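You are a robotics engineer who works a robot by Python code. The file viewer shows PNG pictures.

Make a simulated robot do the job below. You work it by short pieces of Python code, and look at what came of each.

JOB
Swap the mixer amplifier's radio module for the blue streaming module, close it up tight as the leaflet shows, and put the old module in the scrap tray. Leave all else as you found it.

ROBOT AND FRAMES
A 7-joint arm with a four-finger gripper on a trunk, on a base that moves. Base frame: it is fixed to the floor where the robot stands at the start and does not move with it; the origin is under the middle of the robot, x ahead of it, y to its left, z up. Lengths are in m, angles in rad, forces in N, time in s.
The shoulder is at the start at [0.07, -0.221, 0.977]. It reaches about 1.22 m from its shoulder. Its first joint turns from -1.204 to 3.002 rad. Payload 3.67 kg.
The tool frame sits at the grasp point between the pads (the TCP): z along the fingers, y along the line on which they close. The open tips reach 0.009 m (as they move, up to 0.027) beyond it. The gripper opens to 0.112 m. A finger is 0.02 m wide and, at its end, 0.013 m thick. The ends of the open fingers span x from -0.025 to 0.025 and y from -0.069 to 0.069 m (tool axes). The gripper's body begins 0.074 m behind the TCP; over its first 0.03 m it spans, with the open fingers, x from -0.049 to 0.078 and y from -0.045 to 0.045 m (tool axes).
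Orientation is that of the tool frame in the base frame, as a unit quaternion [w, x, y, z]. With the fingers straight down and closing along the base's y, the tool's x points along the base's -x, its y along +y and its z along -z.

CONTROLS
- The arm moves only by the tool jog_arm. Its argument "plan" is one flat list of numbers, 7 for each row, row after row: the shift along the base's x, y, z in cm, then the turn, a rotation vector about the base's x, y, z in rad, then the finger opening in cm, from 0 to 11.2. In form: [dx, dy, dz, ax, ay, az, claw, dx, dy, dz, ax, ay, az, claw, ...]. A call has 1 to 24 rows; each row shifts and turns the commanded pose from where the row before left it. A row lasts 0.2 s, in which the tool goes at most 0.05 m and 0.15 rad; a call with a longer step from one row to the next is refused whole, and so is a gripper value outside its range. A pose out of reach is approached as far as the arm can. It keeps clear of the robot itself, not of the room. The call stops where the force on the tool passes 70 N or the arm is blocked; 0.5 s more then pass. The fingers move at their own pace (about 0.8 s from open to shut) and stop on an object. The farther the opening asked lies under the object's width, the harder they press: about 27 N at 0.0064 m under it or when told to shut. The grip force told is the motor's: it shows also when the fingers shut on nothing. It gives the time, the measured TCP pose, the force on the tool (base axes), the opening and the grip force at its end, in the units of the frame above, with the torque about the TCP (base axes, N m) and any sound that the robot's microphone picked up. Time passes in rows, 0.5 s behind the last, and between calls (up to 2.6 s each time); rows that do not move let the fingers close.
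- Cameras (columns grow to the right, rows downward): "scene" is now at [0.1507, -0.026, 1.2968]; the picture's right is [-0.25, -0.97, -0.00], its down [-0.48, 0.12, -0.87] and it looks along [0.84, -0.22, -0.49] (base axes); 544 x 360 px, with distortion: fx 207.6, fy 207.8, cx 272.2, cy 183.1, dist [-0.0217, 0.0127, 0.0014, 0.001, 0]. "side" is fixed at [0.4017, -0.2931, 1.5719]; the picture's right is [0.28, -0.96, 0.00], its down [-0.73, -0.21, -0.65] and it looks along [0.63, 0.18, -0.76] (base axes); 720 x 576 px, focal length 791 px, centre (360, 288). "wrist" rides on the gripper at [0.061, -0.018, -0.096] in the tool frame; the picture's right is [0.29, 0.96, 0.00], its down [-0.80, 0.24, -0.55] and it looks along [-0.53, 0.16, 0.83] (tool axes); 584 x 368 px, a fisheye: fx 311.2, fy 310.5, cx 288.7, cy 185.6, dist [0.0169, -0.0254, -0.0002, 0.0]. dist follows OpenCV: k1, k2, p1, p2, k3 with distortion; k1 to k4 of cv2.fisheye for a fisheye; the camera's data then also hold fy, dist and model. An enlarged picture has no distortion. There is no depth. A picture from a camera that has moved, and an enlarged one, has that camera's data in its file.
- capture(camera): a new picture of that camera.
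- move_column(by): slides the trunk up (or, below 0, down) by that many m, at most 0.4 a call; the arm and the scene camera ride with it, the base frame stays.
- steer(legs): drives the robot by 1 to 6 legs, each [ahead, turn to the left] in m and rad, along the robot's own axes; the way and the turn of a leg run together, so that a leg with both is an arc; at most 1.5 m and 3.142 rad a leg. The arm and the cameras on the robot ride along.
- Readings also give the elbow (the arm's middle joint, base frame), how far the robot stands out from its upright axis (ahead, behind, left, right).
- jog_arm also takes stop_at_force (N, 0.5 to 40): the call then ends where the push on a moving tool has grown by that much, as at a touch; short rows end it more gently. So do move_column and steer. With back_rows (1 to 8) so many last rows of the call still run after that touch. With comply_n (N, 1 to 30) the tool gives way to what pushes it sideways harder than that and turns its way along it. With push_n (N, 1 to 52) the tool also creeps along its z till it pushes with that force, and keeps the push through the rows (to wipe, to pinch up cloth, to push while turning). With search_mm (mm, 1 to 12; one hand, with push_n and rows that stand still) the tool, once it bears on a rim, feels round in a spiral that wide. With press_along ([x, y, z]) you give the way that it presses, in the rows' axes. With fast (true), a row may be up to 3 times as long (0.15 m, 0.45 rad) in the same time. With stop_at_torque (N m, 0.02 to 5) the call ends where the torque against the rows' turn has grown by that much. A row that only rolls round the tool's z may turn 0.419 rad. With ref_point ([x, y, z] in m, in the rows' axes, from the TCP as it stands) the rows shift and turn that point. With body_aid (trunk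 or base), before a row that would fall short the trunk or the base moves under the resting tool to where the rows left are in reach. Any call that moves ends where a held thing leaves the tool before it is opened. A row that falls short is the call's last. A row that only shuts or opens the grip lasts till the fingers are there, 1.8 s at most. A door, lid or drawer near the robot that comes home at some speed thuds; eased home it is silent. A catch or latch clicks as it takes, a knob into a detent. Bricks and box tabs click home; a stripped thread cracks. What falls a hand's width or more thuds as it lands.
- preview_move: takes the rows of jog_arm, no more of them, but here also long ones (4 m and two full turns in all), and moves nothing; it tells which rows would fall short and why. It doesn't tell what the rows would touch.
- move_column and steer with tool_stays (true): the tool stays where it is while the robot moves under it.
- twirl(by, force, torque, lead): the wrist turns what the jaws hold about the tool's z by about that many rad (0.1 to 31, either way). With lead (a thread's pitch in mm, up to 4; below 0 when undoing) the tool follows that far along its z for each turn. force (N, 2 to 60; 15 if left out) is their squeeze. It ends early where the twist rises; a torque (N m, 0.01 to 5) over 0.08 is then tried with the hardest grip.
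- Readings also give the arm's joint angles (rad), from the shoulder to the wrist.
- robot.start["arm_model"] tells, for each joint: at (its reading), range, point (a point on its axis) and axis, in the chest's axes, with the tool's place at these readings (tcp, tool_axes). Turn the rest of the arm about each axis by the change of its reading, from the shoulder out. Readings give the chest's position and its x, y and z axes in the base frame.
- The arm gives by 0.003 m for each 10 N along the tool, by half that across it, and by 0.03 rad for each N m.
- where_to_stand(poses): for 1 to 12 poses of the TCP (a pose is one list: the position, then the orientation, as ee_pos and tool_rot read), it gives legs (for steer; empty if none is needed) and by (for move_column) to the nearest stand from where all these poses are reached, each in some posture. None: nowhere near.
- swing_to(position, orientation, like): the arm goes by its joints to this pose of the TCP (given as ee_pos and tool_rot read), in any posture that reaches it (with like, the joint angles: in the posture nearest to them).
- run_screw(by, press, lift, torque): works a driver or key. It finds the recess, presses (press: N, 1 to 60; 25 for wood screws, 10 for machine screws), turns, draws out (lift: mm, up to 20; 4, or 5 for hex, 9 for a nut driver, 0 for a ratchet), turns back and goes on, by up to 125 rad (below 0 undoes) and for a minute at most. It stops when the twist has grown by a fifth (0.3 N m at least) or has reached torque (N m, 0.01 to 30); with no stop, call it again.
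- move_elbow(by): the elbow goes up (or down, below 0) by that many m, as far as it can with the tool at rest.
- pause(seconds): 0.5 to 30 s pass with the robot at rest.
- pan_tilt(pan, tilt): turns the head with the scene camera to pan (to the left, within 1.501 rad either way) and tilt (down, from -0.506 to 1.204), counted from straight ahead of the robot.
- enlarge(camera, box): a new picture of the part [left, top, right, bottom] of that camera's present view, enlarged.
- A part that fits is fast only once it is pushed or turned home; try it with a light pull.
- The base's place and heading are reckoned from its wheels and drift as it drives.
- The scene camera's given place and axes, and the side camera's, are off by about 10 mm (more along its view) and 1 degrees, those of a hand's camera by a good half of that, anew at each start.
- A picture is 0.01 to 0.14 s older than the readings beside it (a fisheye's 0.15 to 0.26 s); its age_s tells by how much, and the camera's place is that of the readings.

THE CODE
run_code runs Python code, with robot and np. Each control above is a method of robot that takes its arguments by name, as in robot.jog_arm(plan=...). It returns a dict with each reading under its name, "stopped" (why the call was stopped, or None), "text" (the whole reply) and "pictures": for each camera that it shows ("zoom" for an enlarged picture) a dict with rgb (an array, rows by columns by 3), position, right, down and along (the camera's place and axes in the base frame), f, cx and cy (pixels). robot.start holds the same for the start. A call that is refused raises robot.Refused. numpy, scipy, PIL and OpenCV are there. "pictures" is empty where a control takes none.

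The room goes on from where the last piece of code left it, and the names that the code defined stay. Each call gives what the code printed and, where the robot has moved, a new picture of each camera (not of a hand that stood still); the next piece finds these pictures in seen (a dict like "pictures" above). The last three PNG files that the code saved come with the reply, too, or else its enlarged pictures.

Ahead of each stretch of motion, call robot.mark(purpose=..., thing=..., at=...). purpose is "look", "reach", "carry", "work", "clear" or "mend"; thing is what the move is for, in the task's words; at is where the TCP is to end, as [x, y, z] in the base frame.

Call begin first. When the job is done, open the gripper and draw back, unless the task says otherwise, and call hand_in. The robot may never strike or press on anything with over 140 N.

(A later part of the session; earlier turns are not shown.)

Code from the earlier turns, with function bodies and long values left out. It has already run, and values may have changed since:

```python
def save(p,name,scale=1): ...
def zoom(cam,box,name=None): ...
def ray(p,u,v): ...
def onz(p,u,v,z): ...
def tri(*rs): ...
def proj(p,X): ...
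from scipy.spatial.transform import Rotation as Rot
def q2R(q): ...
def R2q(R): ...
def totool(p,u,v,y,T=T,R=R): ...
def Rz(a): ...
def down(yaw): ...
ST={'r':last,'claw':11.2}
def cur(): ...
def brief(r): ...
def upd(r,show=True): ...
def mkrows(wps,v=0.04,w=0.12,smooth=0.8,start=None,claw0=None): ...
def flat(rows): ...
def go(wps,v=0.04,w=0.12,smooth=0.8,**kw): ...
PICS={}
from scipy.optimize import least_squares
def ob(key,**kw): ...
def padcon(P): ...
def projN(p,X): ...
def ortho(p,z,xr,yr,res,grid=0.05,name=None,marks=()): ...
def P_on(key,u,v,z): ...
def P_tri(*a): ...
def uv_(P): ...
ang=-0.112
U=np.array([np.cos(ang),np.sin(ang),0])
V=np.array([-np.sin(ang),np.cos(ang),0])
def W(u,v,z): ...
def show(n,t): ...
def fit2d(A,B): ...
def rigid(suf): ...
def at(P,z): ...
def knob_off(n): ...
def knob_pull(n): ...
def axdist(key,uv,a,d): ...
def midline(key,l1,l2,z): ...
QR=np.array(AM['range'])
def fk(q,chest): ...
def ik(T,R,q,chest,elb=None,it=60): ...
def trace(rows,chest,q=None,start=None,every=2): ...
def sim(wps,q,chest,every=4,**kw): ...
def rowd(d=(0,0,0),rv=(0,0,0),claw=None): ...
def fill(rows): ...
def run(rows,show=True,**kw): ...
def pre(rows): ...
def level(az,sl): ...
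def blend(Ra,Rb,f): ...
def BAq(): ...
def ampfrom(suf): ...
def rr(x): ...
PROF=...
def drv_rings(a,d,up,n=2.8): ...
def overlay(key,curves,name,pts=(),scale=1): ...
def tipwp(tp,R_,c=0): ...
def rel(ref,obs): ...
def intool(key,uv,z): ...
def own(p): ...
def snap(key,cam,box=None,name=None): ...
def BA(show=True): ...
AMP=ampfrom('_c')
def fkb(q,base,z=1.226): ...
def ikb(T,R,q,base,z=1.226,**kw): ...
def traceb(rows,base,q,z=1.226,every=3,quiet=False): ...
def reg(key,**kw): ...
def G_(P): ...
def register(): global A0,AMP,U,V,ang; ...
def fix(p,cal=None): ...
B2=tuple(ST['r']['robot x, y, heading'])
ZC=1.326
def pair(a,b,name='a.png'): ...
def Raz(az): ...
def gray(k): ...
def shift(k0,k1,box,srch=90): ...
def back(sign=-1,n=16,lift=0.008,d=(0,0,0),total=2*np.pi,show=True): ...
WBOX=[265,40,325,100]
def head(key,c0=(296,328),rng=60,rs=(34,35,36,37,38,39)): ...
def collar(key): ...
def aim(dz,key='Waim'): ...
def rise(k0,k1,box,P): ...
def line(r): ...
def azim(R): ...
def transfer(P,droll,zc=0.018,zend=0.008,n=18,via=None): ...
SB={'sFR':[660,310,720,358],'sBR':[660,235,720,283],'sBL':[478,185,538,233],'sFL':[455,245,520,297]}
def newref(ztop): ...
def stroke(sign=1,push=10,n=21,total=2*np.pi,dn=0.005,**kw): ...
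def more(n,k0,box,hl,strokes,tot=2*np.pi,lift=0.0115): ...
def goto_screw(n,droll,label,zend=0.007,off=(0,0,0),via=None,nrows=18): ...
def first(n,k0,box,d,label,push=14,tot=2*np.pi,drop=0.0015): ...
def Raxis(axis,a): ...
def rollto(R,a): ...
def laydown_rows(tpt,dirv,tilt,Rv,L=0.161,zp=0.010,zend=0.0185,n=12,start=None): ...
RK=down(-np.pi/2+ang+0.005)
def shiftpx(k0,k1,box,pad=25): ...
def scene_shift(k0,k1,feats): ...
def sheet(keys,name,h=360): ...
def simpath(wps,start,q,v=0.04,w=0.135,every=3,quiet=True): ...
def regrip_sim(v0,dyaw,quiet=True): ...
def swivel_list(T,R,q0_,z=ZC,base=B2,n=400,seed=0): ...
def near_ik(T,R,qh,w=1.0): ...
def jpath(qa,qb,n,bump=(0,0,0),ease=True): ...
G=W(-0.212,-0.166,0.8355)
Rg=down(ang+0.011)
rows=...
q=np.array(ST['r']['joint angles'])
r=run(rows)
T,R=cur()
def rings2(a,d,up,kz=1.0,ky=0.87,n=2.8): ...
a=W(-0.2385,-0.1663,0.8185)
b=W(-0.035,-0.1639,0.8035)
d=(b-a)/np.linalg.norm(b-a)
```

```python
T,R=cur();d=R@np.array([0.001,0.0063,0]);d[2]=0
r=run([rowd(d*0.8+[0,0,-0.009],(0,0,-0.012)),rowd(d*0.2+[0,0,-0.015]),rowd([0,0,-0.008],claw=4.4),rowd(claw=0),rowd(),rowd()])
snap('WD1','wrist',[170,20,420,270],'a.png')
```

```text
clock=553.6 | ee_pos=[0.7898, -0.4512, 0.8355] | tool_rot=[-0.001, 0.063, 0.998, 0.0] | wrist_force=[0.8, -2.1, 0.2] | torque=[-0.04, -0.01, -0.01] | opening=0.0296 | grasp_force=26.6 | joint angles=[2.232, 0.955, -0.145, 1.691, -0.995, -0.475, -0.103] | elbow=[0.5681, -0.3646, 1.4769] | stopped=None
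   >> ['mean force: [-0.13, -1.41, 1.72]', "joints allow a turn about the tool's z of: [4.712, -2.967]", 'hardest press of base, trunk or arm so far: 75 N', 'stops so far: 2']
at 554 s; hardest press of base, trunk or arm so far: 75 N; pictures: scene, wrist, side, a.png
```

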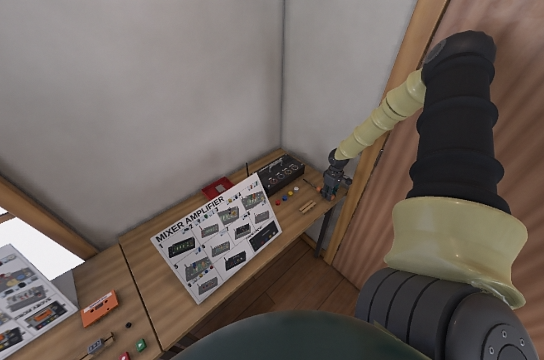

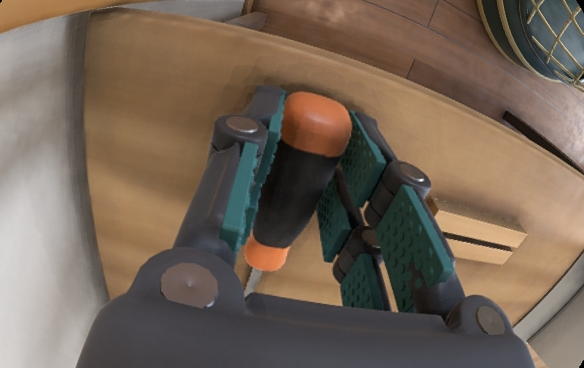

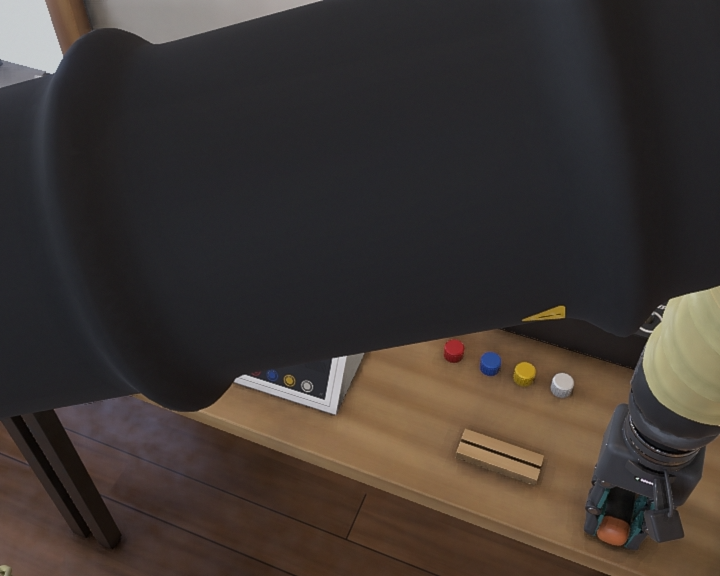

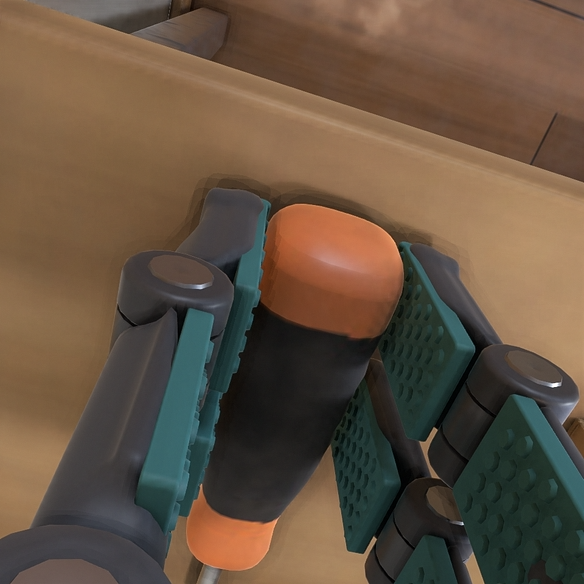

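```python
T,R=cur();az=ang-0.07;dv=np.array([np.cos(az),np.sin(az),0]);E=W(-0.011,0.032,0.902);Rr=down(az)
tgt=E-dv*0.014
rows=mkrows([(T+[0,0,0.07],R,0),(W(-0.17,-0.12,0.965),blend(R,Rr,0.3),0),(at(tgt,0.965)-dv*0.01,Rr,0),(at(tgt,0.94),Rr,0),(at(tgt,0.922),Rr,0)],v=0.038)
P=T+np.cumsum(np.array([r_[:3] for r_ in rows]),0)/100
print(np.round([uv_(p) for p in P],3))
assert all(p[2]>0.915 for p in P if uv_(p)[0]>-0.195)
robot.mark(purpose='carry',thing='screwdriver',at=list(tgt))
r=run(rows)
snap('WD2','wrist',[170,20,420,270],'a.png');snap('SD2','side',[440,180,620,324],'b.png');snap('CD2','scene',[245,135,310,190],'c.png')
```

```text
[[-0.211 -0.161  0.854]
 [-0.208 -0.159  0.889]
 [-0.198 -0.149  0.919]
 [-0.182 -0.131  0.944]
 [-0.161 -0.11   0.96 ]
 [-0.138 -0.084  0.964]
 [-0.114 -0.056  0.965]
 [-0.09  -0.029  0.965]
 [-0.066 -0.002  0.964]
 [-0.044  0.02   0.958]
 [-0.03   0.031  0.937]
 [-0.025  0.033  0.922]]
clock=556.5 | ee_pos=[0.9996, -0.28, 0.9233] | tool_rot=[-0.001, 0.093, 0.996, -0.001] | wrist_force=[-1.1, 0.0, -0.7] | torque=[-0.01, 0.02, 0.0] | opening=0.0296 | grasp_force=26.3 | joint angles=[2.169, 0.574, 0.086, 1.707, -0.808, -0.548, 0.206] | elbow=[0.7269, -0.259, 1.5415] | stopped=None
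   >> ["joints allow a turn about the tool's z of: [4.189, -3.491]", 'hardest press of base, trunk or arm so far: 75 N', 'stops so far: 2']
at 556 s; hardest press of base, trunk or arm so far: 75 N; pictures: scene, wrist, side, a.png, b.png, c.png
```

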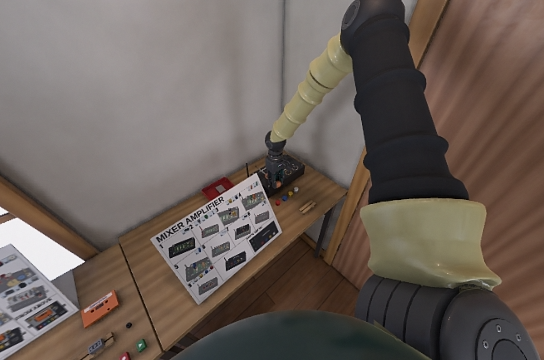

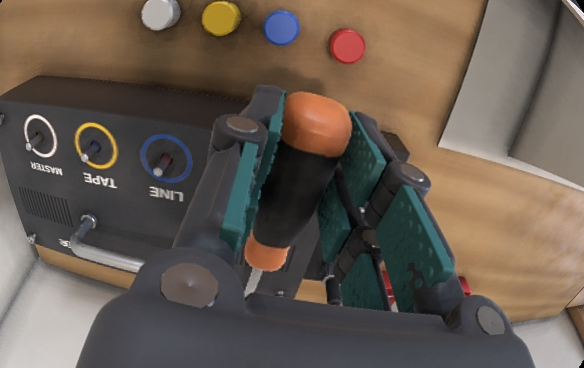

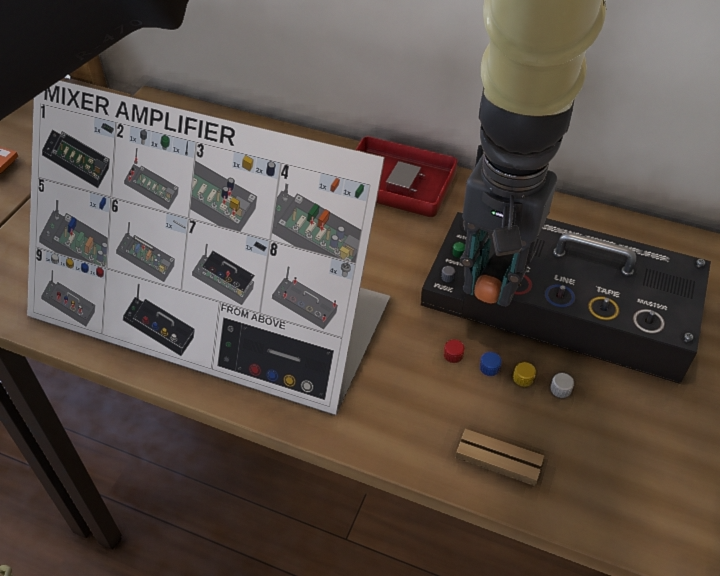

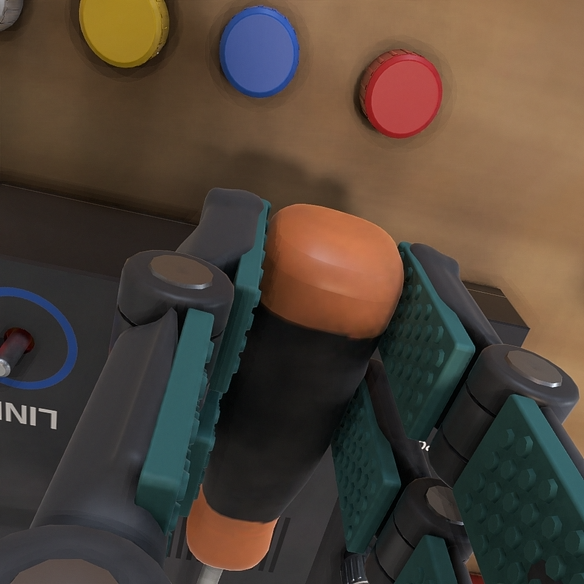

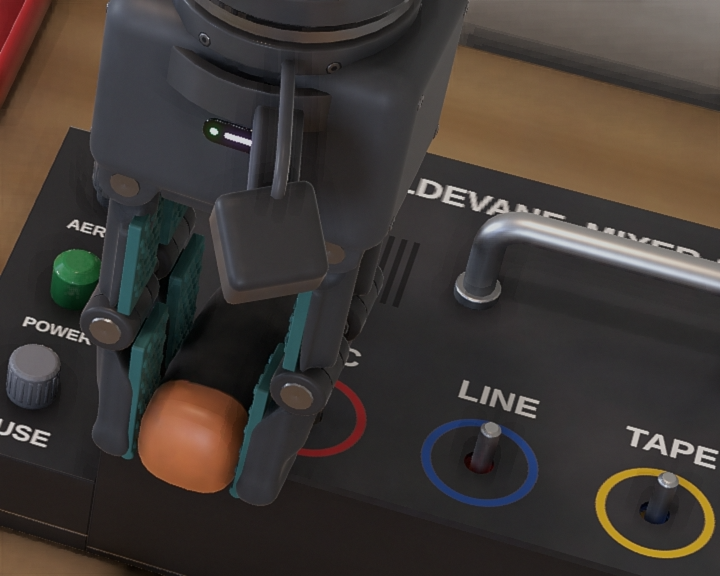

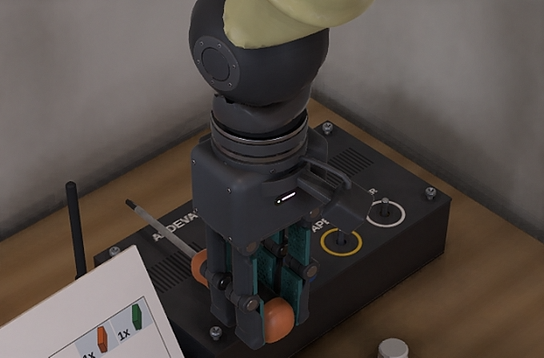

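```python
snap('WD2f','wrist',None);p=PICS['WD2f'];print(uv_(p['T']))
for n,uv in (('blue',(166,157.5)),('yel',(95,145)),('white',(40,136))): print(n,uv_(P_on('WD2f',*uv,0.866)),uv_(AMP[n]))
for uv in ((0,184),(205,222),(503,290)): print(uv_(P_on('WD2',*uv,0.866)),uv_(P_on('WD2',*uv,0.7995)))
print(uv_(P_on('WD2',530,328,0.866)))
print(intool('WD2',(331,275),0.0185)*1000,intool('WD2',(230,535),0.0235)*1000)
```

```text
[-0.0243  0.0343  0.9237]
blue [ 0.0145 -0.0409  0.866 ] [ 0.014  -0.043   0.8865]
yel [ 0.0151 -0.0931  0.866 ] [ 0.0143 -0.095   0.8865]
white [ 0.016  -0.1446  0.866 ] [ 0.0147 -0.1475  0.8864]
[-0.0297 -0.0452  0.866 ] [-0.006  -0.0697  0.7995]
[-0.0316  0.0074  0.866 ] [-0.0087  0.0047  0.7995]
[-0.0311  0.0924  0.866 ] [-0.008   0.1247  0.7995]
[-0.0217  0.1051  0.866 ]
[15.7204  1.334  18.5   ] [-70.8567   1.082   23.5   ]
at 556 s; hardest press of base, trunk or arm so far: 75 N; pictures: none, as the robot has not moved
```

```python
r=run([rowd(-0.0016*V+[0,0,-0.008]),rowd([0,0,-0.005])]+[rowd([0,0,-0.002])]*6,stop_at_force=2.5)
snap('WD3','wrist',[170,20,420,270],'a.png');snap('CD3','scene',[250,150,290,190],'c.png')
```

```text
clock=558.6 | ee_pos=[0.9968, -0.2818, 0.9041] | tool_rot=[-0.002, 0.093, 0.996, 0.0] | wrist_force=[-0.4, -0.2, 0.4] | torque=[0.01, 0.08, 0.01] | opening=0.0296 | grasp_force=27.1 | joint angles=[2.135, 0.579, 0.093, 1.695, -0.824, -0.532, 0.213] | elbow=[0.7302, -0.2608, 1.5279] | stopped=stopped in row 8: the force on the tool changed by as much as was asked; the commanded pose now lies on the row's line, as far along as the tool got
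   >> ["joints allow a turn about the tool's z of: [4.189, -3.491]", 'hardest press of base, trunk or arm so far: 75 N', 'stops so far: 2', "stopped in row 8: the force on the tool changed by as much as was asked; the commanded pose now lies on the row's line, as far along as the tool got"]
at 559 s; hardest press of base, trunk or arm so far: 75 N; pictures: scene, wrist, side, a.png, c.png
```

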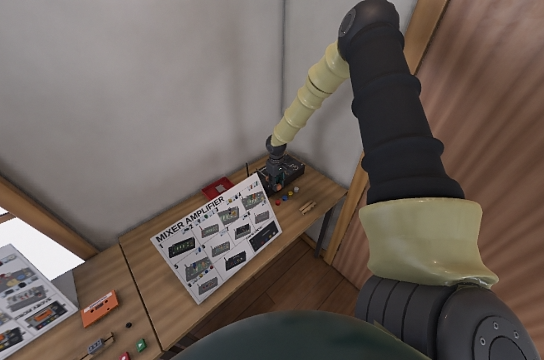

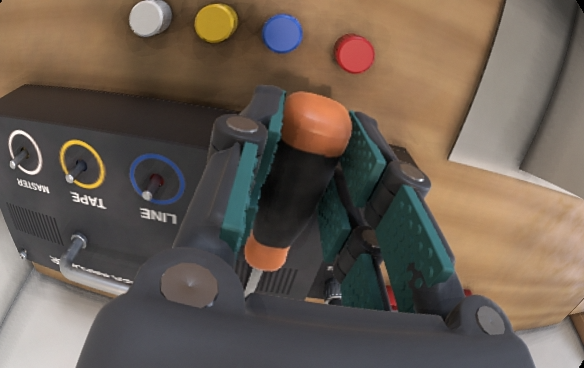

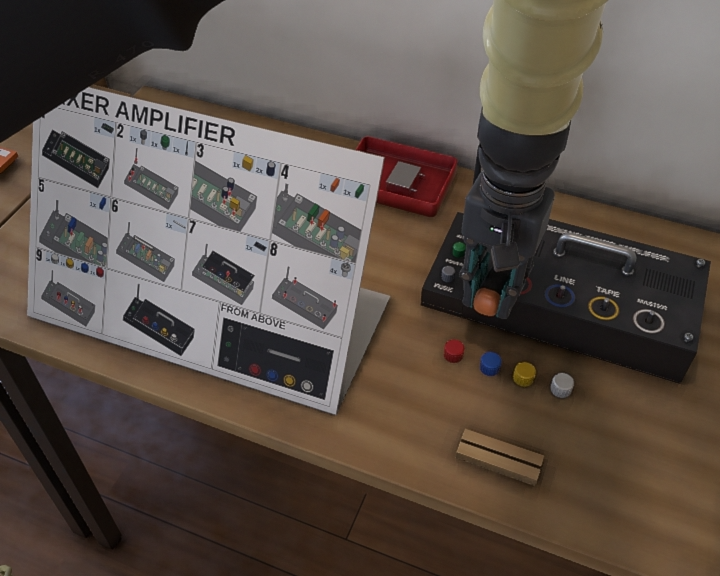

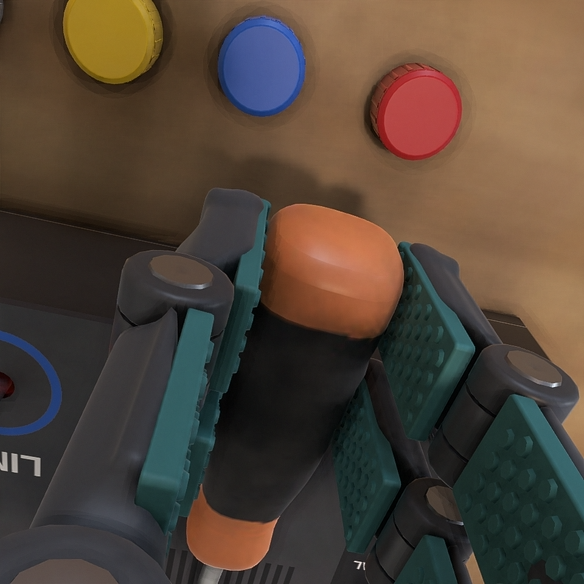

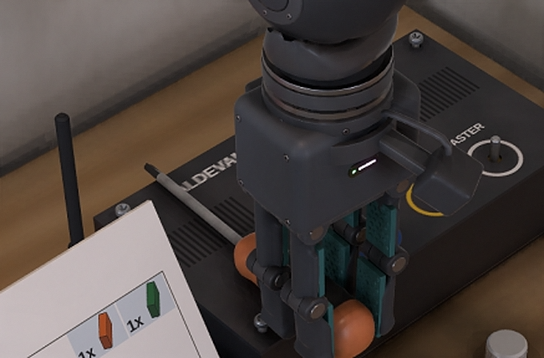

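```python
T,R=cur();q=np.array(ST['r']['joint angles'])
AX0=T+R@np.array([0.027,0.0013,0.0175]);print('butt',uv_(AX0))
sl=0.07;Lv=level(az,sl);dz_=Lv[:,2]
GL=AX0+dz_*0.0115;print('grasp',uv_(GL))
def fingerpts(op):
    reach=0.027 if op<0.045 else 0.027-0.018*((op-0.03)/0.082)**2
    return np.array([[x,sg*(op/2+t),z] for x in (-0.025,-0.01,0.01,0.025) for sg in (-1,1) for t in (0,0.014) for z in (reach,0.01,-0.01,-0.04)]+[[x,y,z] for x in (-0.06,0,0.08) for y in (-0.045,0.045) for z in (-0.074,-0.11)])
def clear_(T_,R_,op):
    P=fingerpts(op)@R_.T+T_;s=np.clip((P-AX0)@dz_,0.015,0.1);dd=np.linalg.norm(P-AX0-s[:,None]*dz_,axis=1).min()-0.018
    Q=np.array([uv_(p) for p in P]);db=np.linalg.norm(np.maximum(0,np.maximum(np.array([-0.011,-0.205,0.79])-Q,Q-np.array([0.14,0.125,0.88]))),axis=1).min()
    return round(dd,3),round(db,3),round(Q[:,2].min(),3),round(Q[:,1].max(),3)
qa=near_ik(T+[0,0,0.04],R,q);qb=near_ik(GL-dz_*0.06,Lv,np.array([1.8,0.5,-0.2,1.9,-0.7,1.65,1.5]))
ps=jpath(qa,qb,6)
pos=[(0.0,0.042),(-0.008,0.05),(-0.022,0.05),(-0.04,0.042),(-0.058,0.028),(-0.07,0.01)]
wps=[(T+[0,0,0.035],R,4.6)]+[(T+dv*a+[0,0,b],ps[i][1],6.5) for i,(a,b) in enumerate(pos) if i>0]+[(GL-dz_*0.055,Lv,6.5)]
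rows=mkrows(wps,v=0.035,w=0.14,smooth=0.5,claw0=4.6);print(traceb(fill(rows),B2,q,ZC,every=3))
T_,R_=T.copy(),R.copy()
for rw in rows:
    T_=T_+np.array(rw[:3])/100;R_=Rot.from_rotvec(rw[3:6]).as_matrix()@R_;print(np.round(uv_(T_),3),rw[6],clear_(T_,R_,rw[6]/100))
```

```text
butt [-0.0527  0.0346  0.8867]
grasp [-0.0412  0.0338  0.8859]
1 [ 2.17  0.58  0.09  1.71 -0.82 -0.55  0.21] elb uvz [-0.3   0.02  1.54] wr [-0.02  0.03  1.14] [] 0.0
4 [ 2.29  0.63 -0.02  1.85 -0.81 -0.26  0.4 ] elb uvz [-0.34  0.    1.58] wr [-0.09  0.02  1.17] [] 0.0
7 [ 2.33  0.68 -0.12  1.98 -0.73  0.15  0.54] elb uvz [-0.37 -0.02  1.58] wr [-0.16  0.01  1.14] [] 0.0
10 [ 2.31  0.87 -0.11  2.07 -0.68  0.5   0.58] elb uvz [-0.42 -0.08  1.52] wr [-0.24  0.02  1.09] [] 0.0
13 [ 2.15  1.15  0.06  2.09 -0.8   0.77  0.66] elb uvz [-0.5  -0.14  1.41] wr [-0.29  0.03  1.02] [] 0.0
16 [ 1.73  1.19  0.37  2.01 -0.99  1.14  0.96] elb uvz [-0.5  -0.15  1.32] wr [-0.31  0.05  0.92] [] 0.0
17 [ 1.66  1.17  0.41  1.99 -1.01  1.22  1.01] elb uvz [-0.48 -0.14  1.31] wr [-0.32  0.05  0.91] [] 0.0
(array([ 1.6626,  1.1673,  0.4053,  1.9916, -1.0082,  1.2212,  1.0148]), np.float64(-0.15036802277627295))
[-0.026  0.032  0.92 ] 4.6 (np.float64(0.005), np.float64(0.014), np.float64(0.894), np.float64(0.082))
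[-0.027  0.032  0.941] 6.5 (np.float64(0.027), np.float64(0.037), np.float64(0.915), np.float64(0.084))
[-0.031  0.032  0.948] 6.5 (np.float64(0.029), np.float64(0.044), np.float64(0.918), np.float64(0.089))
[-0.034  0.032  0.953] 6.5 (np.float64(0.03), np.float64(0.05), np.float64(0.918), np.float64(0.095))
[-0.039  0.033  0.954] 6.5 (np.float64(0.028), np.float64(0.051), np.float64(0.915), np.float64(0.099))
[-0.045  0.033  0.954] 6.5 (np.float64(0.026), np.float64(0.053), np.float64(0.911), np.float64(0.104))
[-0.051  0.033  0.953] 6.5 (np.float64(0.025), np.float64(0.054), np.float64(0.906), np.float64(0.109))
[-0.058  0.034  0.95 ] 6.5 (np.float64(0.023), np.float64(0.055), np.float64(0.899), np.float64(0.113))
[-0.065  0.034  0.946] 6.5 (np.float64(0.023), np.float64(0.058), np.float64(0.893), np.float64(0.116))
[-0.072  0.035  0.941] 6.5 (np.float64(0.023), np.float64(0.059), np.float64(0.886), np.float64(0.119))
[-0.079  0.035  0.936] 6.5 (np.float64(0.024), np.float64(0.062), np.float64(0.879), np.float64(0.121))
[-0.085  0.036  0.929] 6.5 (np.float64(0.026), np.float64(0.065), np.float64(0.872), np.float64(0.123))
[-0.09   0.036  0.922] 6.5 (np.float64(0.027), np.float64(0.067), np.float64(0.865), np.float64(0.123))
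[-0.094  0.036  0.914] 6.5 (np.float64(0.028), np.float64(0.069), np.float64(0.859), np.float64(0.124))
[-0.096  0.037  0.905] 6.5 (np.float64(0.028), np.float64(0.069), np.float64(0.852), np.float64(0.124))
[-0.096  0.037  0.895] 6.5 (np.float64(0.029), np.float64(0.064), np.float64(0.845), np.float64(0.124))
[-0.096  0.038  0.89 ] 6.5 (np.float64(0.031), np.float64(0.062), np.float64(0.842), np.float64(0.125))
at 559 s; hardest press of base, trunk or arm so far: 75 N; pictures: none, as the robot has not moved
```

```python
robot.mark(purpose='reach',thing='screwdriver',at=list(GL))
r=run([rowd(claw=4.6)]+rows)
snap('WD4','wrist',None);snap('WD4a','wrist',[200,20,420,240],'a.png');snap('SD4','side',[430,180,630,340],'b.png');snap('CD4','scene',[250,150,300,210],'c.png')
```

```text
clock=562.9 | ee_pos=[0.9293, -0.2664, 0.8873] | tool_rot=[0.526, 0.564, 0.464, 0.436] | wrist_force=[-0.5, -0.1, 0.1] | torque=[0.0, 0.03, -0.03] | opening=0.0649 | grasp_force=0.1 | joint angles=[1.677, 1.145, 0.375, 1.99, -1.0, 1.244, 1.028] | elbow=[0.5292, -0.3975, 1.3142] | stopped=None
   >> ["joints allow a turn about the tool's z of: [2.094, -5.585]", 'hardest press of base, trunk or arm so far: 75 N', 'stops so far: 2']
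at 563 s; hardest press of base, trunk or arm so far: 75 N; pictures: scene, wrist, side, a.png, b.png, c.png
```

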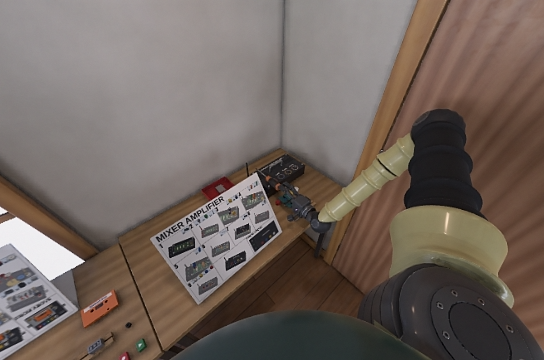

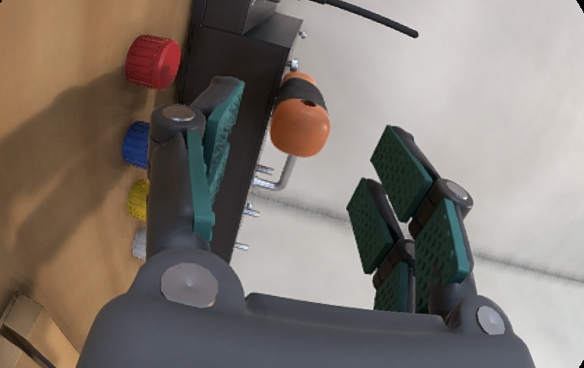

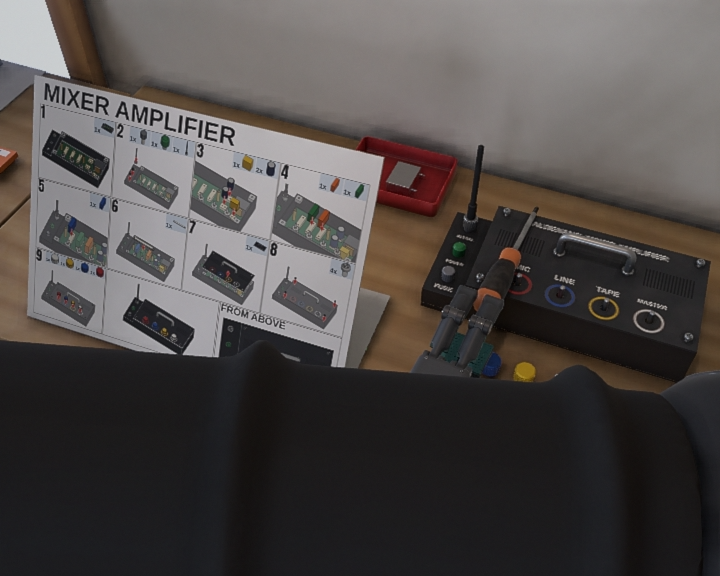

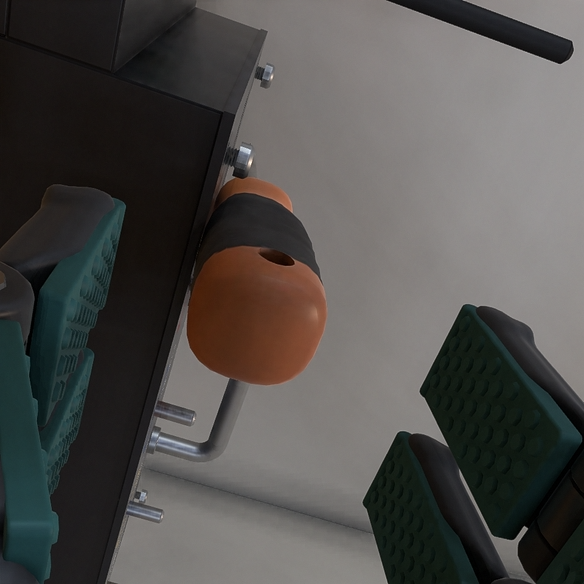

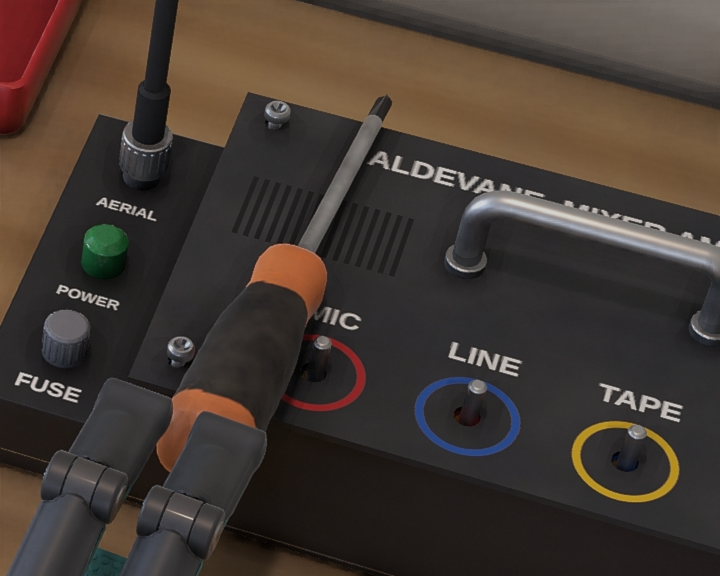

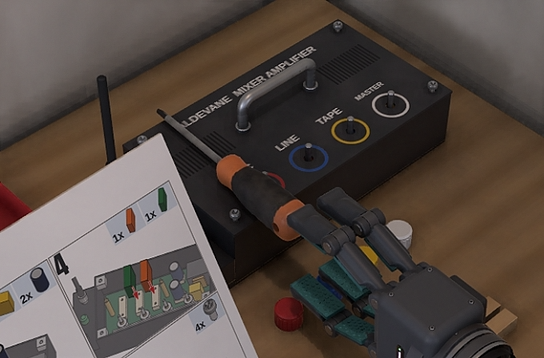

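```python
ref=at(AMP['sFL'],0.8735)
tp=rel(ref,[('SD4',(181,346),(388,97)),('CD4',(235,212),(157,110))]);show('tip',tp)
cl=rel(ref,[('SD4',(181,346),(308,250)),('CD4',(235,212),(219,161))]);show('shaft at collar',cl)
T,R=cur();print(uv_(T))
a=W(-0.0525,0.034,0.8855);d=(tp[0]-a)/np.linalg.norm(tp[0]-a);print(np.linalg.norm(tp[0]-a),d,R[:,2])
rg=rings2(a,d,np.array([0,0,1.]),1,1)
overlay('WD4a',rg,'a.png',pts=[ref]);overlay('SD4',rg,'b.png',pts=[ref]);overlay('CD4',rg,'c.png',pts=[ref],scale=2)
```

```text
tip [ 1.1679 -0.3154  0.8725] [0.1482 0.0188 0.8725] [0.0004 0.0004]
shaft at collar [ 1.0762 -0.2982  0.8782] [0.055  0.0248 0.8782] [0.0012 0.0012]
[-0.0946  0.0387  0.8873]
0.20169560636173206 [ 0.9788 -0.1944 -0.0644] [ 0.9798 -0.1887 -0.0666]
at 563 s; hardest press of base, trunk or arm so far: 75 N; pictures: a.png, b.png, c.png
```

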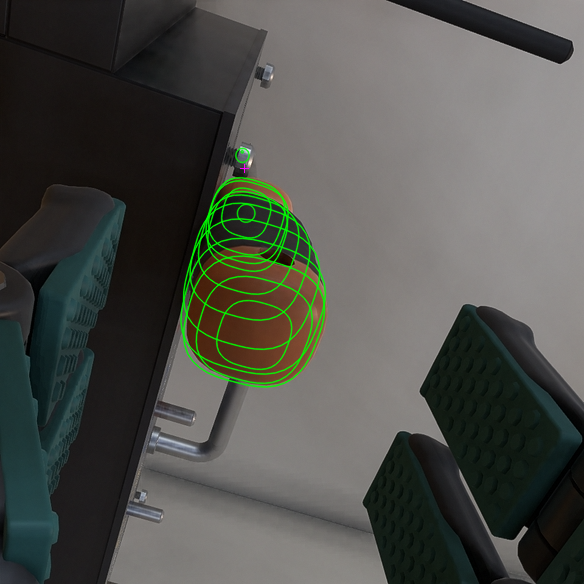

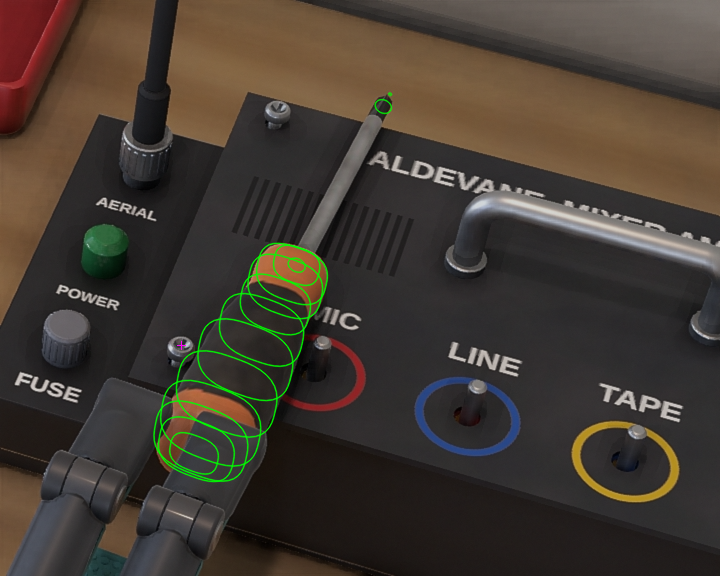

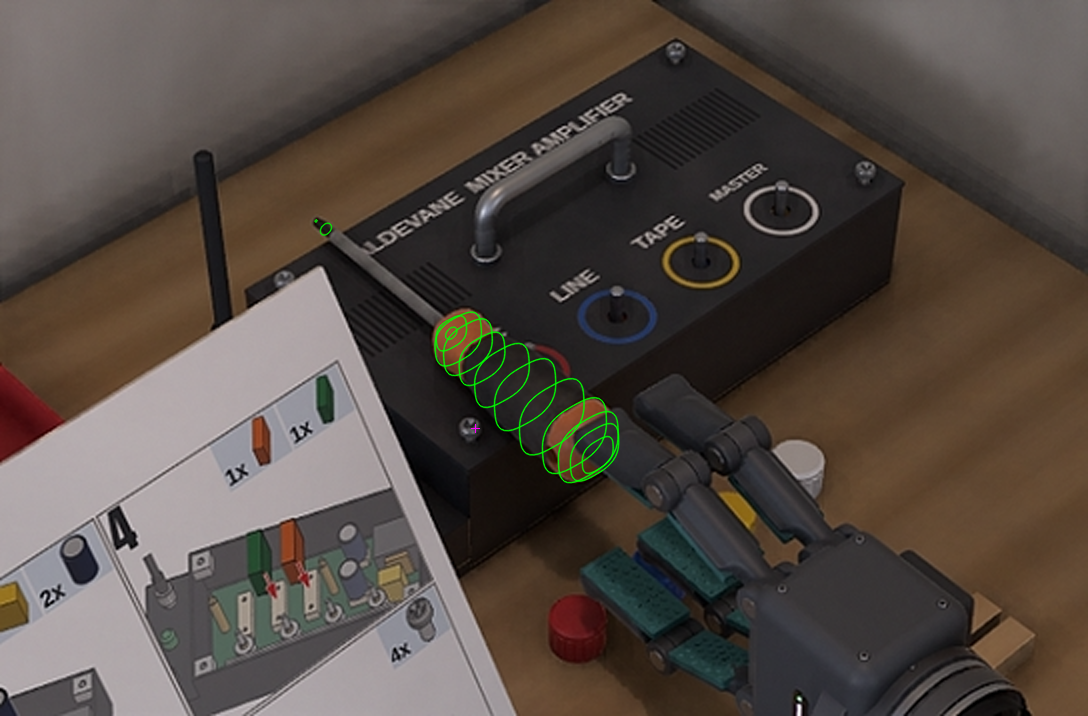

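```python
a=W(-0.0525,0.034,0.8859);b=W(0.1482,0.0208,0.8725);d=(b-a)/np.linalg.norm(b-a)
Tw=PICS['WD4a']['T'];T,R=cur()
GL=a+d*0.0128;delta=GL-Tw;print(uv_(GL),R.T@delta)
lat=delta-R[:,2]*(delta@R[:,2]);ax_=delta-lat
r=run([rowd(lat*0.8+ax_*0.2,(0,0,0.008),claw=4.8),rowd(lat*0.2+ax_*0.4),rowd(ax_*0.22)],show=False);print(line(r))
r=run([rowd(ax_*0.06)]*3,stop_at_force=3)
snap('WD5a','wrist',[200,20,420,240],'a.png');snap('CD5','scene',[250,150,300,210],'c.png')
rg=rings2(a,d,np.array([0,0,1.]),1,1);overlay('WD5a',rg,'b.png')
```

```text
[-0.0398  0.0332  0.885 ] [-0.0017  0.0003  0.056 ]
t=563.9 z=0.8858 F=[0.6, 0.4, -0.1] M=[0.0, 0.0, -0.03] op=0.0476 j7=1.065 elbv=-0.13 []
clock=565.0 | ee_pos=[0.9837, -0.2786, 0.8858] | tool_rot=[0.527, 0.564, 0.464, 0.434] | wrist_force=[-0.3, 0.1, 0.2] | torque=[0.0, -0.01, -0.02] | opening=0.0476 | grasp_force=0.0 | joint angles=[1.66, 1.063, 0.424, 1.897, -0.934, 1.213, 1.072] | elbow=[0.5737, -0.3891, 1.3146] | stopped=None
   >> ["joints allow a turn about the tool's z of: [2.094, -5.585]", 'hardest press of base, trunk or arm so far: 75 N', 'stops so far: 2']
at 565 s; hardest press of base, trunk or arm so far: 75 N; pictures: scene, wrist, side, a.png, c.png, b.png
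```

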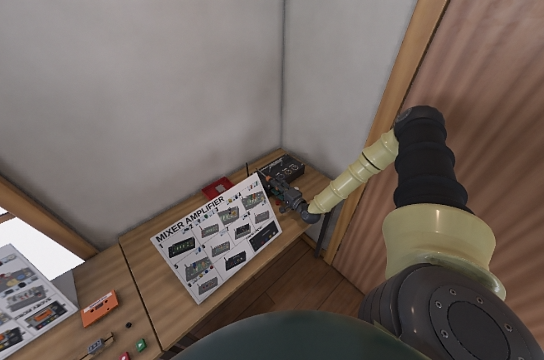

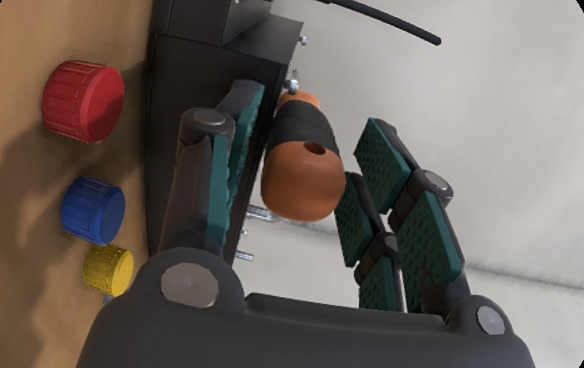

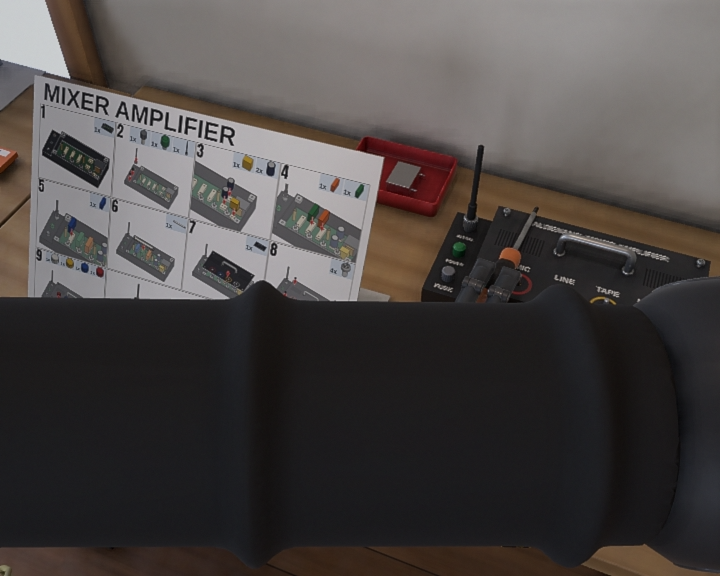

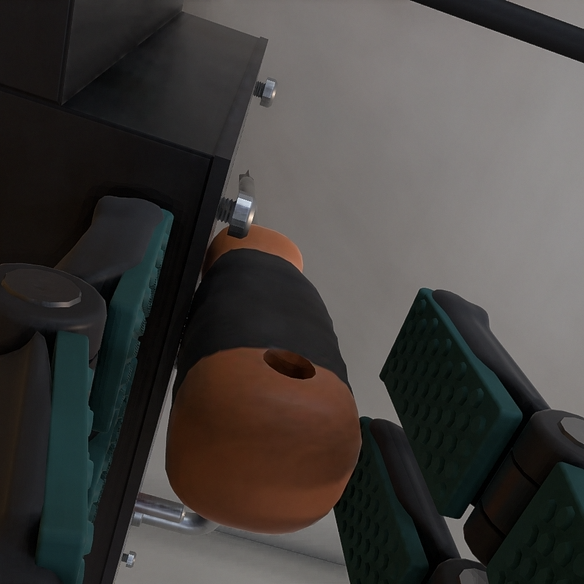

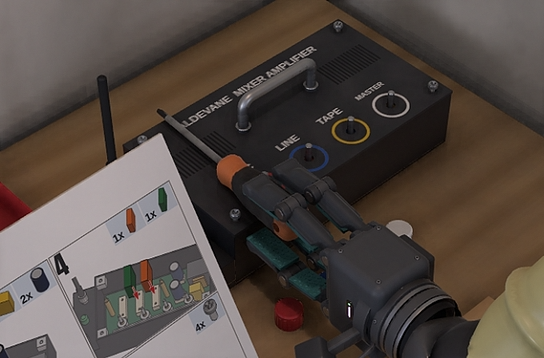

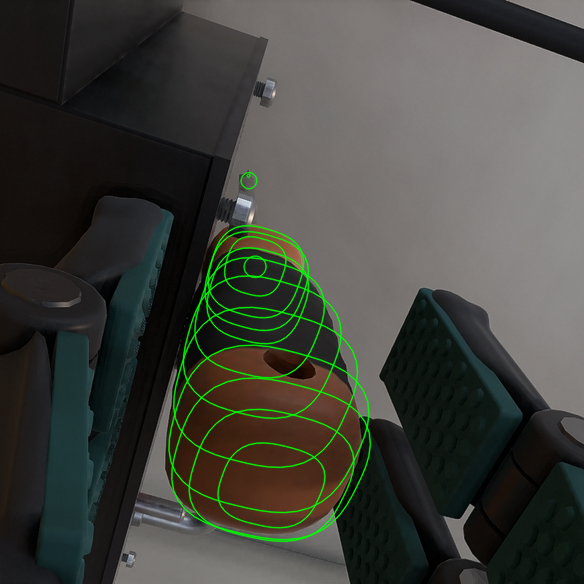

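```python
p=PICS['WD5a'];at_=p['R'].T@(a+d*0.018-p['T']);uv0=projN(p,a+d*0.018);print(at_*1000,uv0)
real=intool('WD5a',uv0+[-6,-6],at_[2]);print(real*1000,'tip',intool('WD5a',(247,172),0.189)*1000)
T,R=cur();c=np.array([np.clip(real[0],-0.002,0.002),np.clip(real[1]-0.0003,-0.002,0.002),0])
r=run([rowd(R@c,claw=3.9),rowd(claw=0),rowd(),rowd()])
snap('WD6a','wrist',[200,20,420,240]);pair('WD5a','WD6a')
```

```text
[-1.0961  0.9181  4.4253] [266.0836 425.8185]
[-0.2032 -0.4999  4.4253] tip [  1.0605   0.4102 189.    ]
clock=566.3 | ee_pos=[0.9834, -0.2785, 0.886] | tool_rot=[0.526, 0.56, 0.465, 0.44] | wrist_force=[-0.7, 1.3, 3.7] | torque=[-0.04, -0.04, 0.02] | opening=0.032 | grasp_force=27.3 | joint angles=[1.66, 1.063, 0.422, 1.894, -0.946, 1.211, 1.079] | elbow=[0.5737, -0.3891, 1.3146] | stopped=None
   >> ['mean force: [-0.88, 0.3, 3.73]', "joints allow a turn about the tool's z of: [2.094, -5.585]", 'hardest press of base, trunk or arm so far: 75 N', 'stops so far: 2']
at 566 s; hardest press of base, trunk or arm so far: 75 N; pictures: scene, wrist, side, a.png
```

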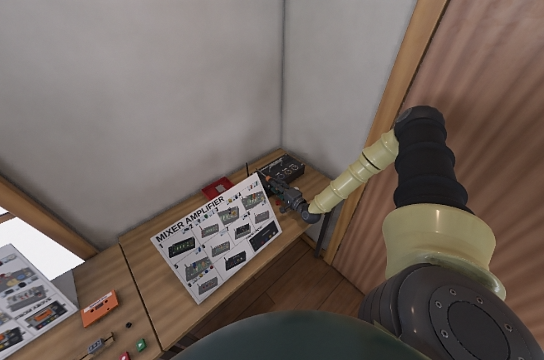

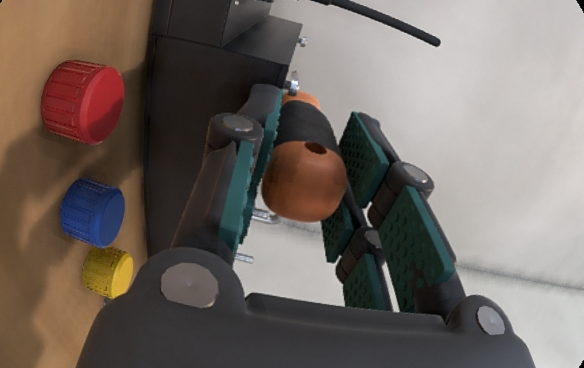

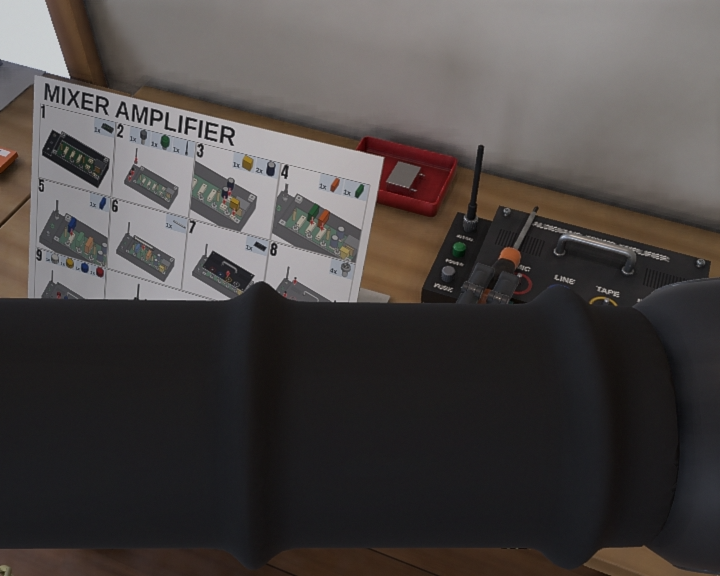

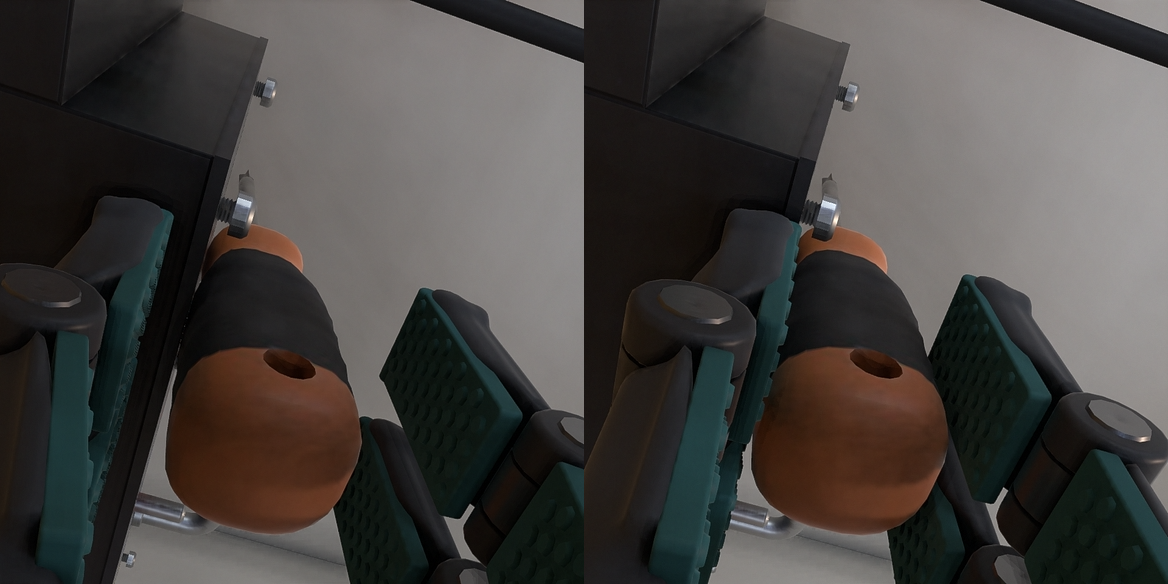

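```python
snap('L8','side',[262,235,362,298],'a.png')
T,R=cur();q=np.array(ST['r']['joint angles']);TIP=np.array([0.0005,0,0.189])
P1=at(AMP['sFL'],0.8735)+0.002*V
def upright_rows(azd,qh):
    Ru=Raz(azd);Te=P1+[0,0,0.189+0.018]
    qe=near_ik(Te,Ru,qh);ps=jpath(q,qe,6)
    t0=T+R@TIP
    tips=[t0+[0,0,0.035]]+[t0+(P1-t0)*f+[0,0,z] for f,z in ((0.1,0.06),(0.2,0.065),(0.4,0.06),(0.65,0.05),(0.88,0.035))]+[P1+[0,0,0.018]]
    wps=[tipwp(tips[i],ps[i][1] if 0<i<6 else (R if i==0 else Ru)) for i in range(7)]
    return mkrows(wps,v=0.04,w=0.135,smooth=0.6),qe
for azd,qh in ((173,[2.3,0.5,0.1,1.6,-0.75,-0.85,0.1]),(83,[2.3,0.35,0,1.55,-0.25,-0.8,1.3]),(130,[2.3,0.4,0,1.55,-0.5,-0.8,0.7])):
    rows,qe=upright_rows(azd,np.array(qh));print(azd,np.round(qe,2),len(rows));q2,mv=traceb(fill(rows),B2,q,ZC,every=4)
```

```text
173 [ 2.4   0.56  0.11  1.74 -0.74 -0.77  0.12] 18
1 [ 1.71  1.09  0.41  1.92 -0.94  1.18  1.06] elb uvz [-0.45 -0.13  1.33] wr [-0.26  0.05  0.92] [] 0.0
5 [ 2.38  1.26  0.04  2.01 -1.02  0.48  0.82] elb uvz [-0.57 -0.15  1.42] wr [-0.25 -0.03  1.08] [] 0.0
9 [ 2.65  1.29  0.04  1.94 -1.26 -0.19  0.79] elb uvz [-0.6  -0.15  1.44] wr [-0.19 -0.07  1.2 ] [] 0.0
13 [ 2.56  1.11  0.22  1.88 -1.16 -0.61  0.53] elb uvz [-0.54 -0.13  1.5 ] wr [-0.12 -0.04  1.29] [] 0.0
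17 [ 2.37  0.81  0.35  1.76 -1.06 -0.91  0.34] elb uvz [-0.41 -0.05  1.56] wr [-0.01  0.04  1.31] [] 0.0
18 [ 2.34  0.77  0.36  1.73 -1.05 -0.95  0.32] elb uvz [-0.39 -0.04  1.57] wr [0.   0.06 1.3 ] [] 0.0
83 [ 2.4   0.33 -0.11  1.74 -0.28 -0.64  1.35] 14
1 [ 1.71  1.09  0.41  1.92 -0.94  1.18  1.06] elb uvz [-0.45 -0.13  1.33] wr [-0.26  0.05  0.92] [] 0.0
5 [ 2.51  1.2  -0.02  2.05 -0.65  0.35  0.84] elb uvz [-0.57 -0.14  1.46] wr [-0.23 -0.02  1.13] [] 0.0
9 [ 2.6   0.73 -0.13  1.96 -0.39 -0.14  1.01] elb uvz [-0.46 -0.02  1.64] wr [-0.14 -0.02  1.28] [] 0.0
13 [ 2.43  0.33 -0.13  1.77 -0.23 -0.58  1.26] elb uvz [-0.31  0.13  1.67] wr [-0.01  0.05  1.31] [] 0.0
14 [ 2.4   0.29 -0.13  1.73 -0.21 -0.64  1.3 ] elb uvz [-0.3   0.15  1.67] wr [0.   0.06 1.3 ] [] 0.0
130 [ 2.41  0.44 -0.01  1.74 -0.51 -0.69  0.7 ] 15
1 [ 1.71  1.09  0.41  1.92 -0.94  1.18  1.06] elb uvz [-0.45 -0.13  1.33] wr [-0.26  0.05  0.92] [] 0.0
5 [ 2.48  1.24 -0.    2.02 -0.86  0.38  0.82] elb uvz [-0.57 -0.15  1.44] wr [-0.24 -0.03  1.11] [] 0.0
9 [ 2.64  0.97 -0.07  1.95 -0.82 -0.16  0.84] elb uvz [-0.52 -0.09  1.57] wr [-0.16 -0.04  1.25] [] 0.0
13 [ 2.5   0.66  0.05  1.83 -0.77 -0.59  0.86] elb uvz [-0.41  0.    1.63] wr [-0.05  0.02  1.31] [] 0.0
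15 [ 2.4   0.55  0.11  1.73 -0.73 -0.77  0.86] elb uvz [-0.35  0.04  1.63] wr [0.   0.06 1.3 ] [] 0.0
at 566 s; hardest press of base, trunk or arm so far: 75 N; pictures: a.png
```

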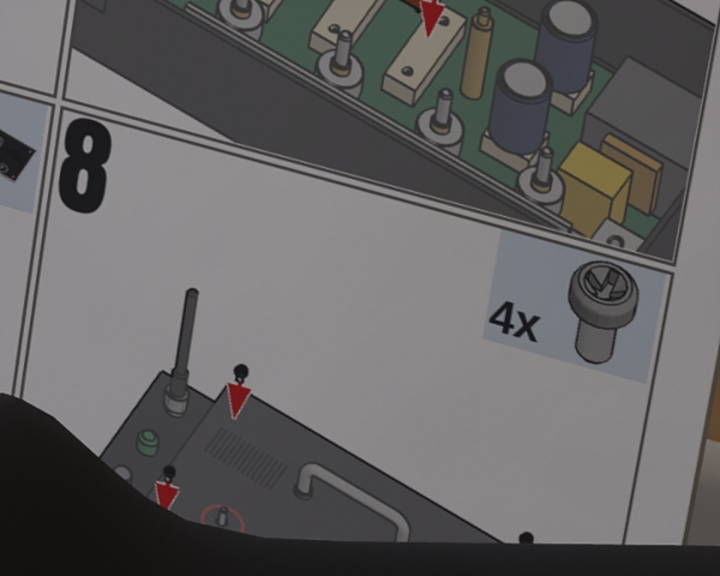

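```python
rows,qe=upright_rows(azim(RK),np.array([2.3,0.35,0,1.55,-0.25,-0.8,1.3]))
T_,R_=T.copy(),R.copy()
for rw in rows:
    T_=T_+np.array(rw[:3])/100;R_=Rot.from_rotvec(rw[3:6]).as_matrix()@R_;print(np.round(uv_(T_),3),np.round(uv_(T_+R_@TIP),3),np.round(uv_(T_+R_@np.array([0.085,-0.02,-0.096])),3))
robot.mark(purpose='carry',thing='screwdriver',at=list(T_))
r=run([rowd([0,0,0.006])]+[list(np.array(rows[0][:6])-[0,0,0.6,0,0,0])+[0]]+rows[1:])
snap('WT0','wrist',WBOX,'a.png');snap('ST0','side',SB['sFL'],'b.png');snap('CT0','scene',[258,165,282,189],'c.png')
```

```text
[-0.04   0.032  0.905] [0.149 0.021 0.894] [-0.131  0.123  0.891]
[-0.041  0.027  0.94 ] [0.147 0.023 0.916] [-0.136  0.115  0.933]
[-0.042  0.018  0.973] [0.141 0.025 0.926] [-0.143  0.1    0.978]
[-0.042  0.011  1.002] [0.134 0.027 0.934] [-0.145  0.087  1.019]
[-0.038  0.005  1.026] [0.127 0.028 0.937] [-0.141  0.077  1.056]
[-0.034  0.002  1.047] [0.118 0.031 0.938] [-0.136  0.07   1.089]
[-0.031  0.003  1.064] [0.105 0.033 0.935] [-0.128  0.07   1.118]
[-0.028  0.007  1.077] [0.089 0.037 0.932] [-0.119  0.073  1.143]
[-0.027  0.014  1.087] [0.071 0.04  0.927] [-0.108  0.082  1.162]
[-0.025  0.023  1.093] [0.052 0.044 0.921] [-0.096  0.093  1.176]
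[-0.021  0.033  1.094] [0.034 0.048 0.913] [-0.079  0.107  1.183]
[-0.015  0.042  1.091] [0.018 0.051 0.905] [-0.059  0.121  1.184]
[-0.004  0.051  1.084] [0.007 0.053 0.895] [-0.033  0.134  1.18 ]
[0.002 0.054 1.08 ] [0.002 0.055 0.892] [-0.019  0.139  1.176]
clock=570.8 | ee_pos=[1.0282, -0.2624, 1.0783] | tool_rot=[-0.002, 0.744, 0.668, -0.005] | wrist_force=[-0.9, 1.1, -0.6] | torque=[0.0, -0.01, -0.02] | opening=0.032 | grasp_force=27.0 | joint angles=[2.386, 0.246, -0.176, 1.728, -0.106, -0.637, 1.203] | elbow=[0.7553, -0.1106, 1.6658] | stopped=None
   >> ["joints allow a turn about the tool's z of: [2.618, -4.887]", 'hardest press of base, trunk or arm so far: 75 N', 'stops so far: 2']
at 571 s; hardest press of base, trunk or arm so far: 75 N; pictures: scene, wrist, side, a.png, b.png, c.png
```

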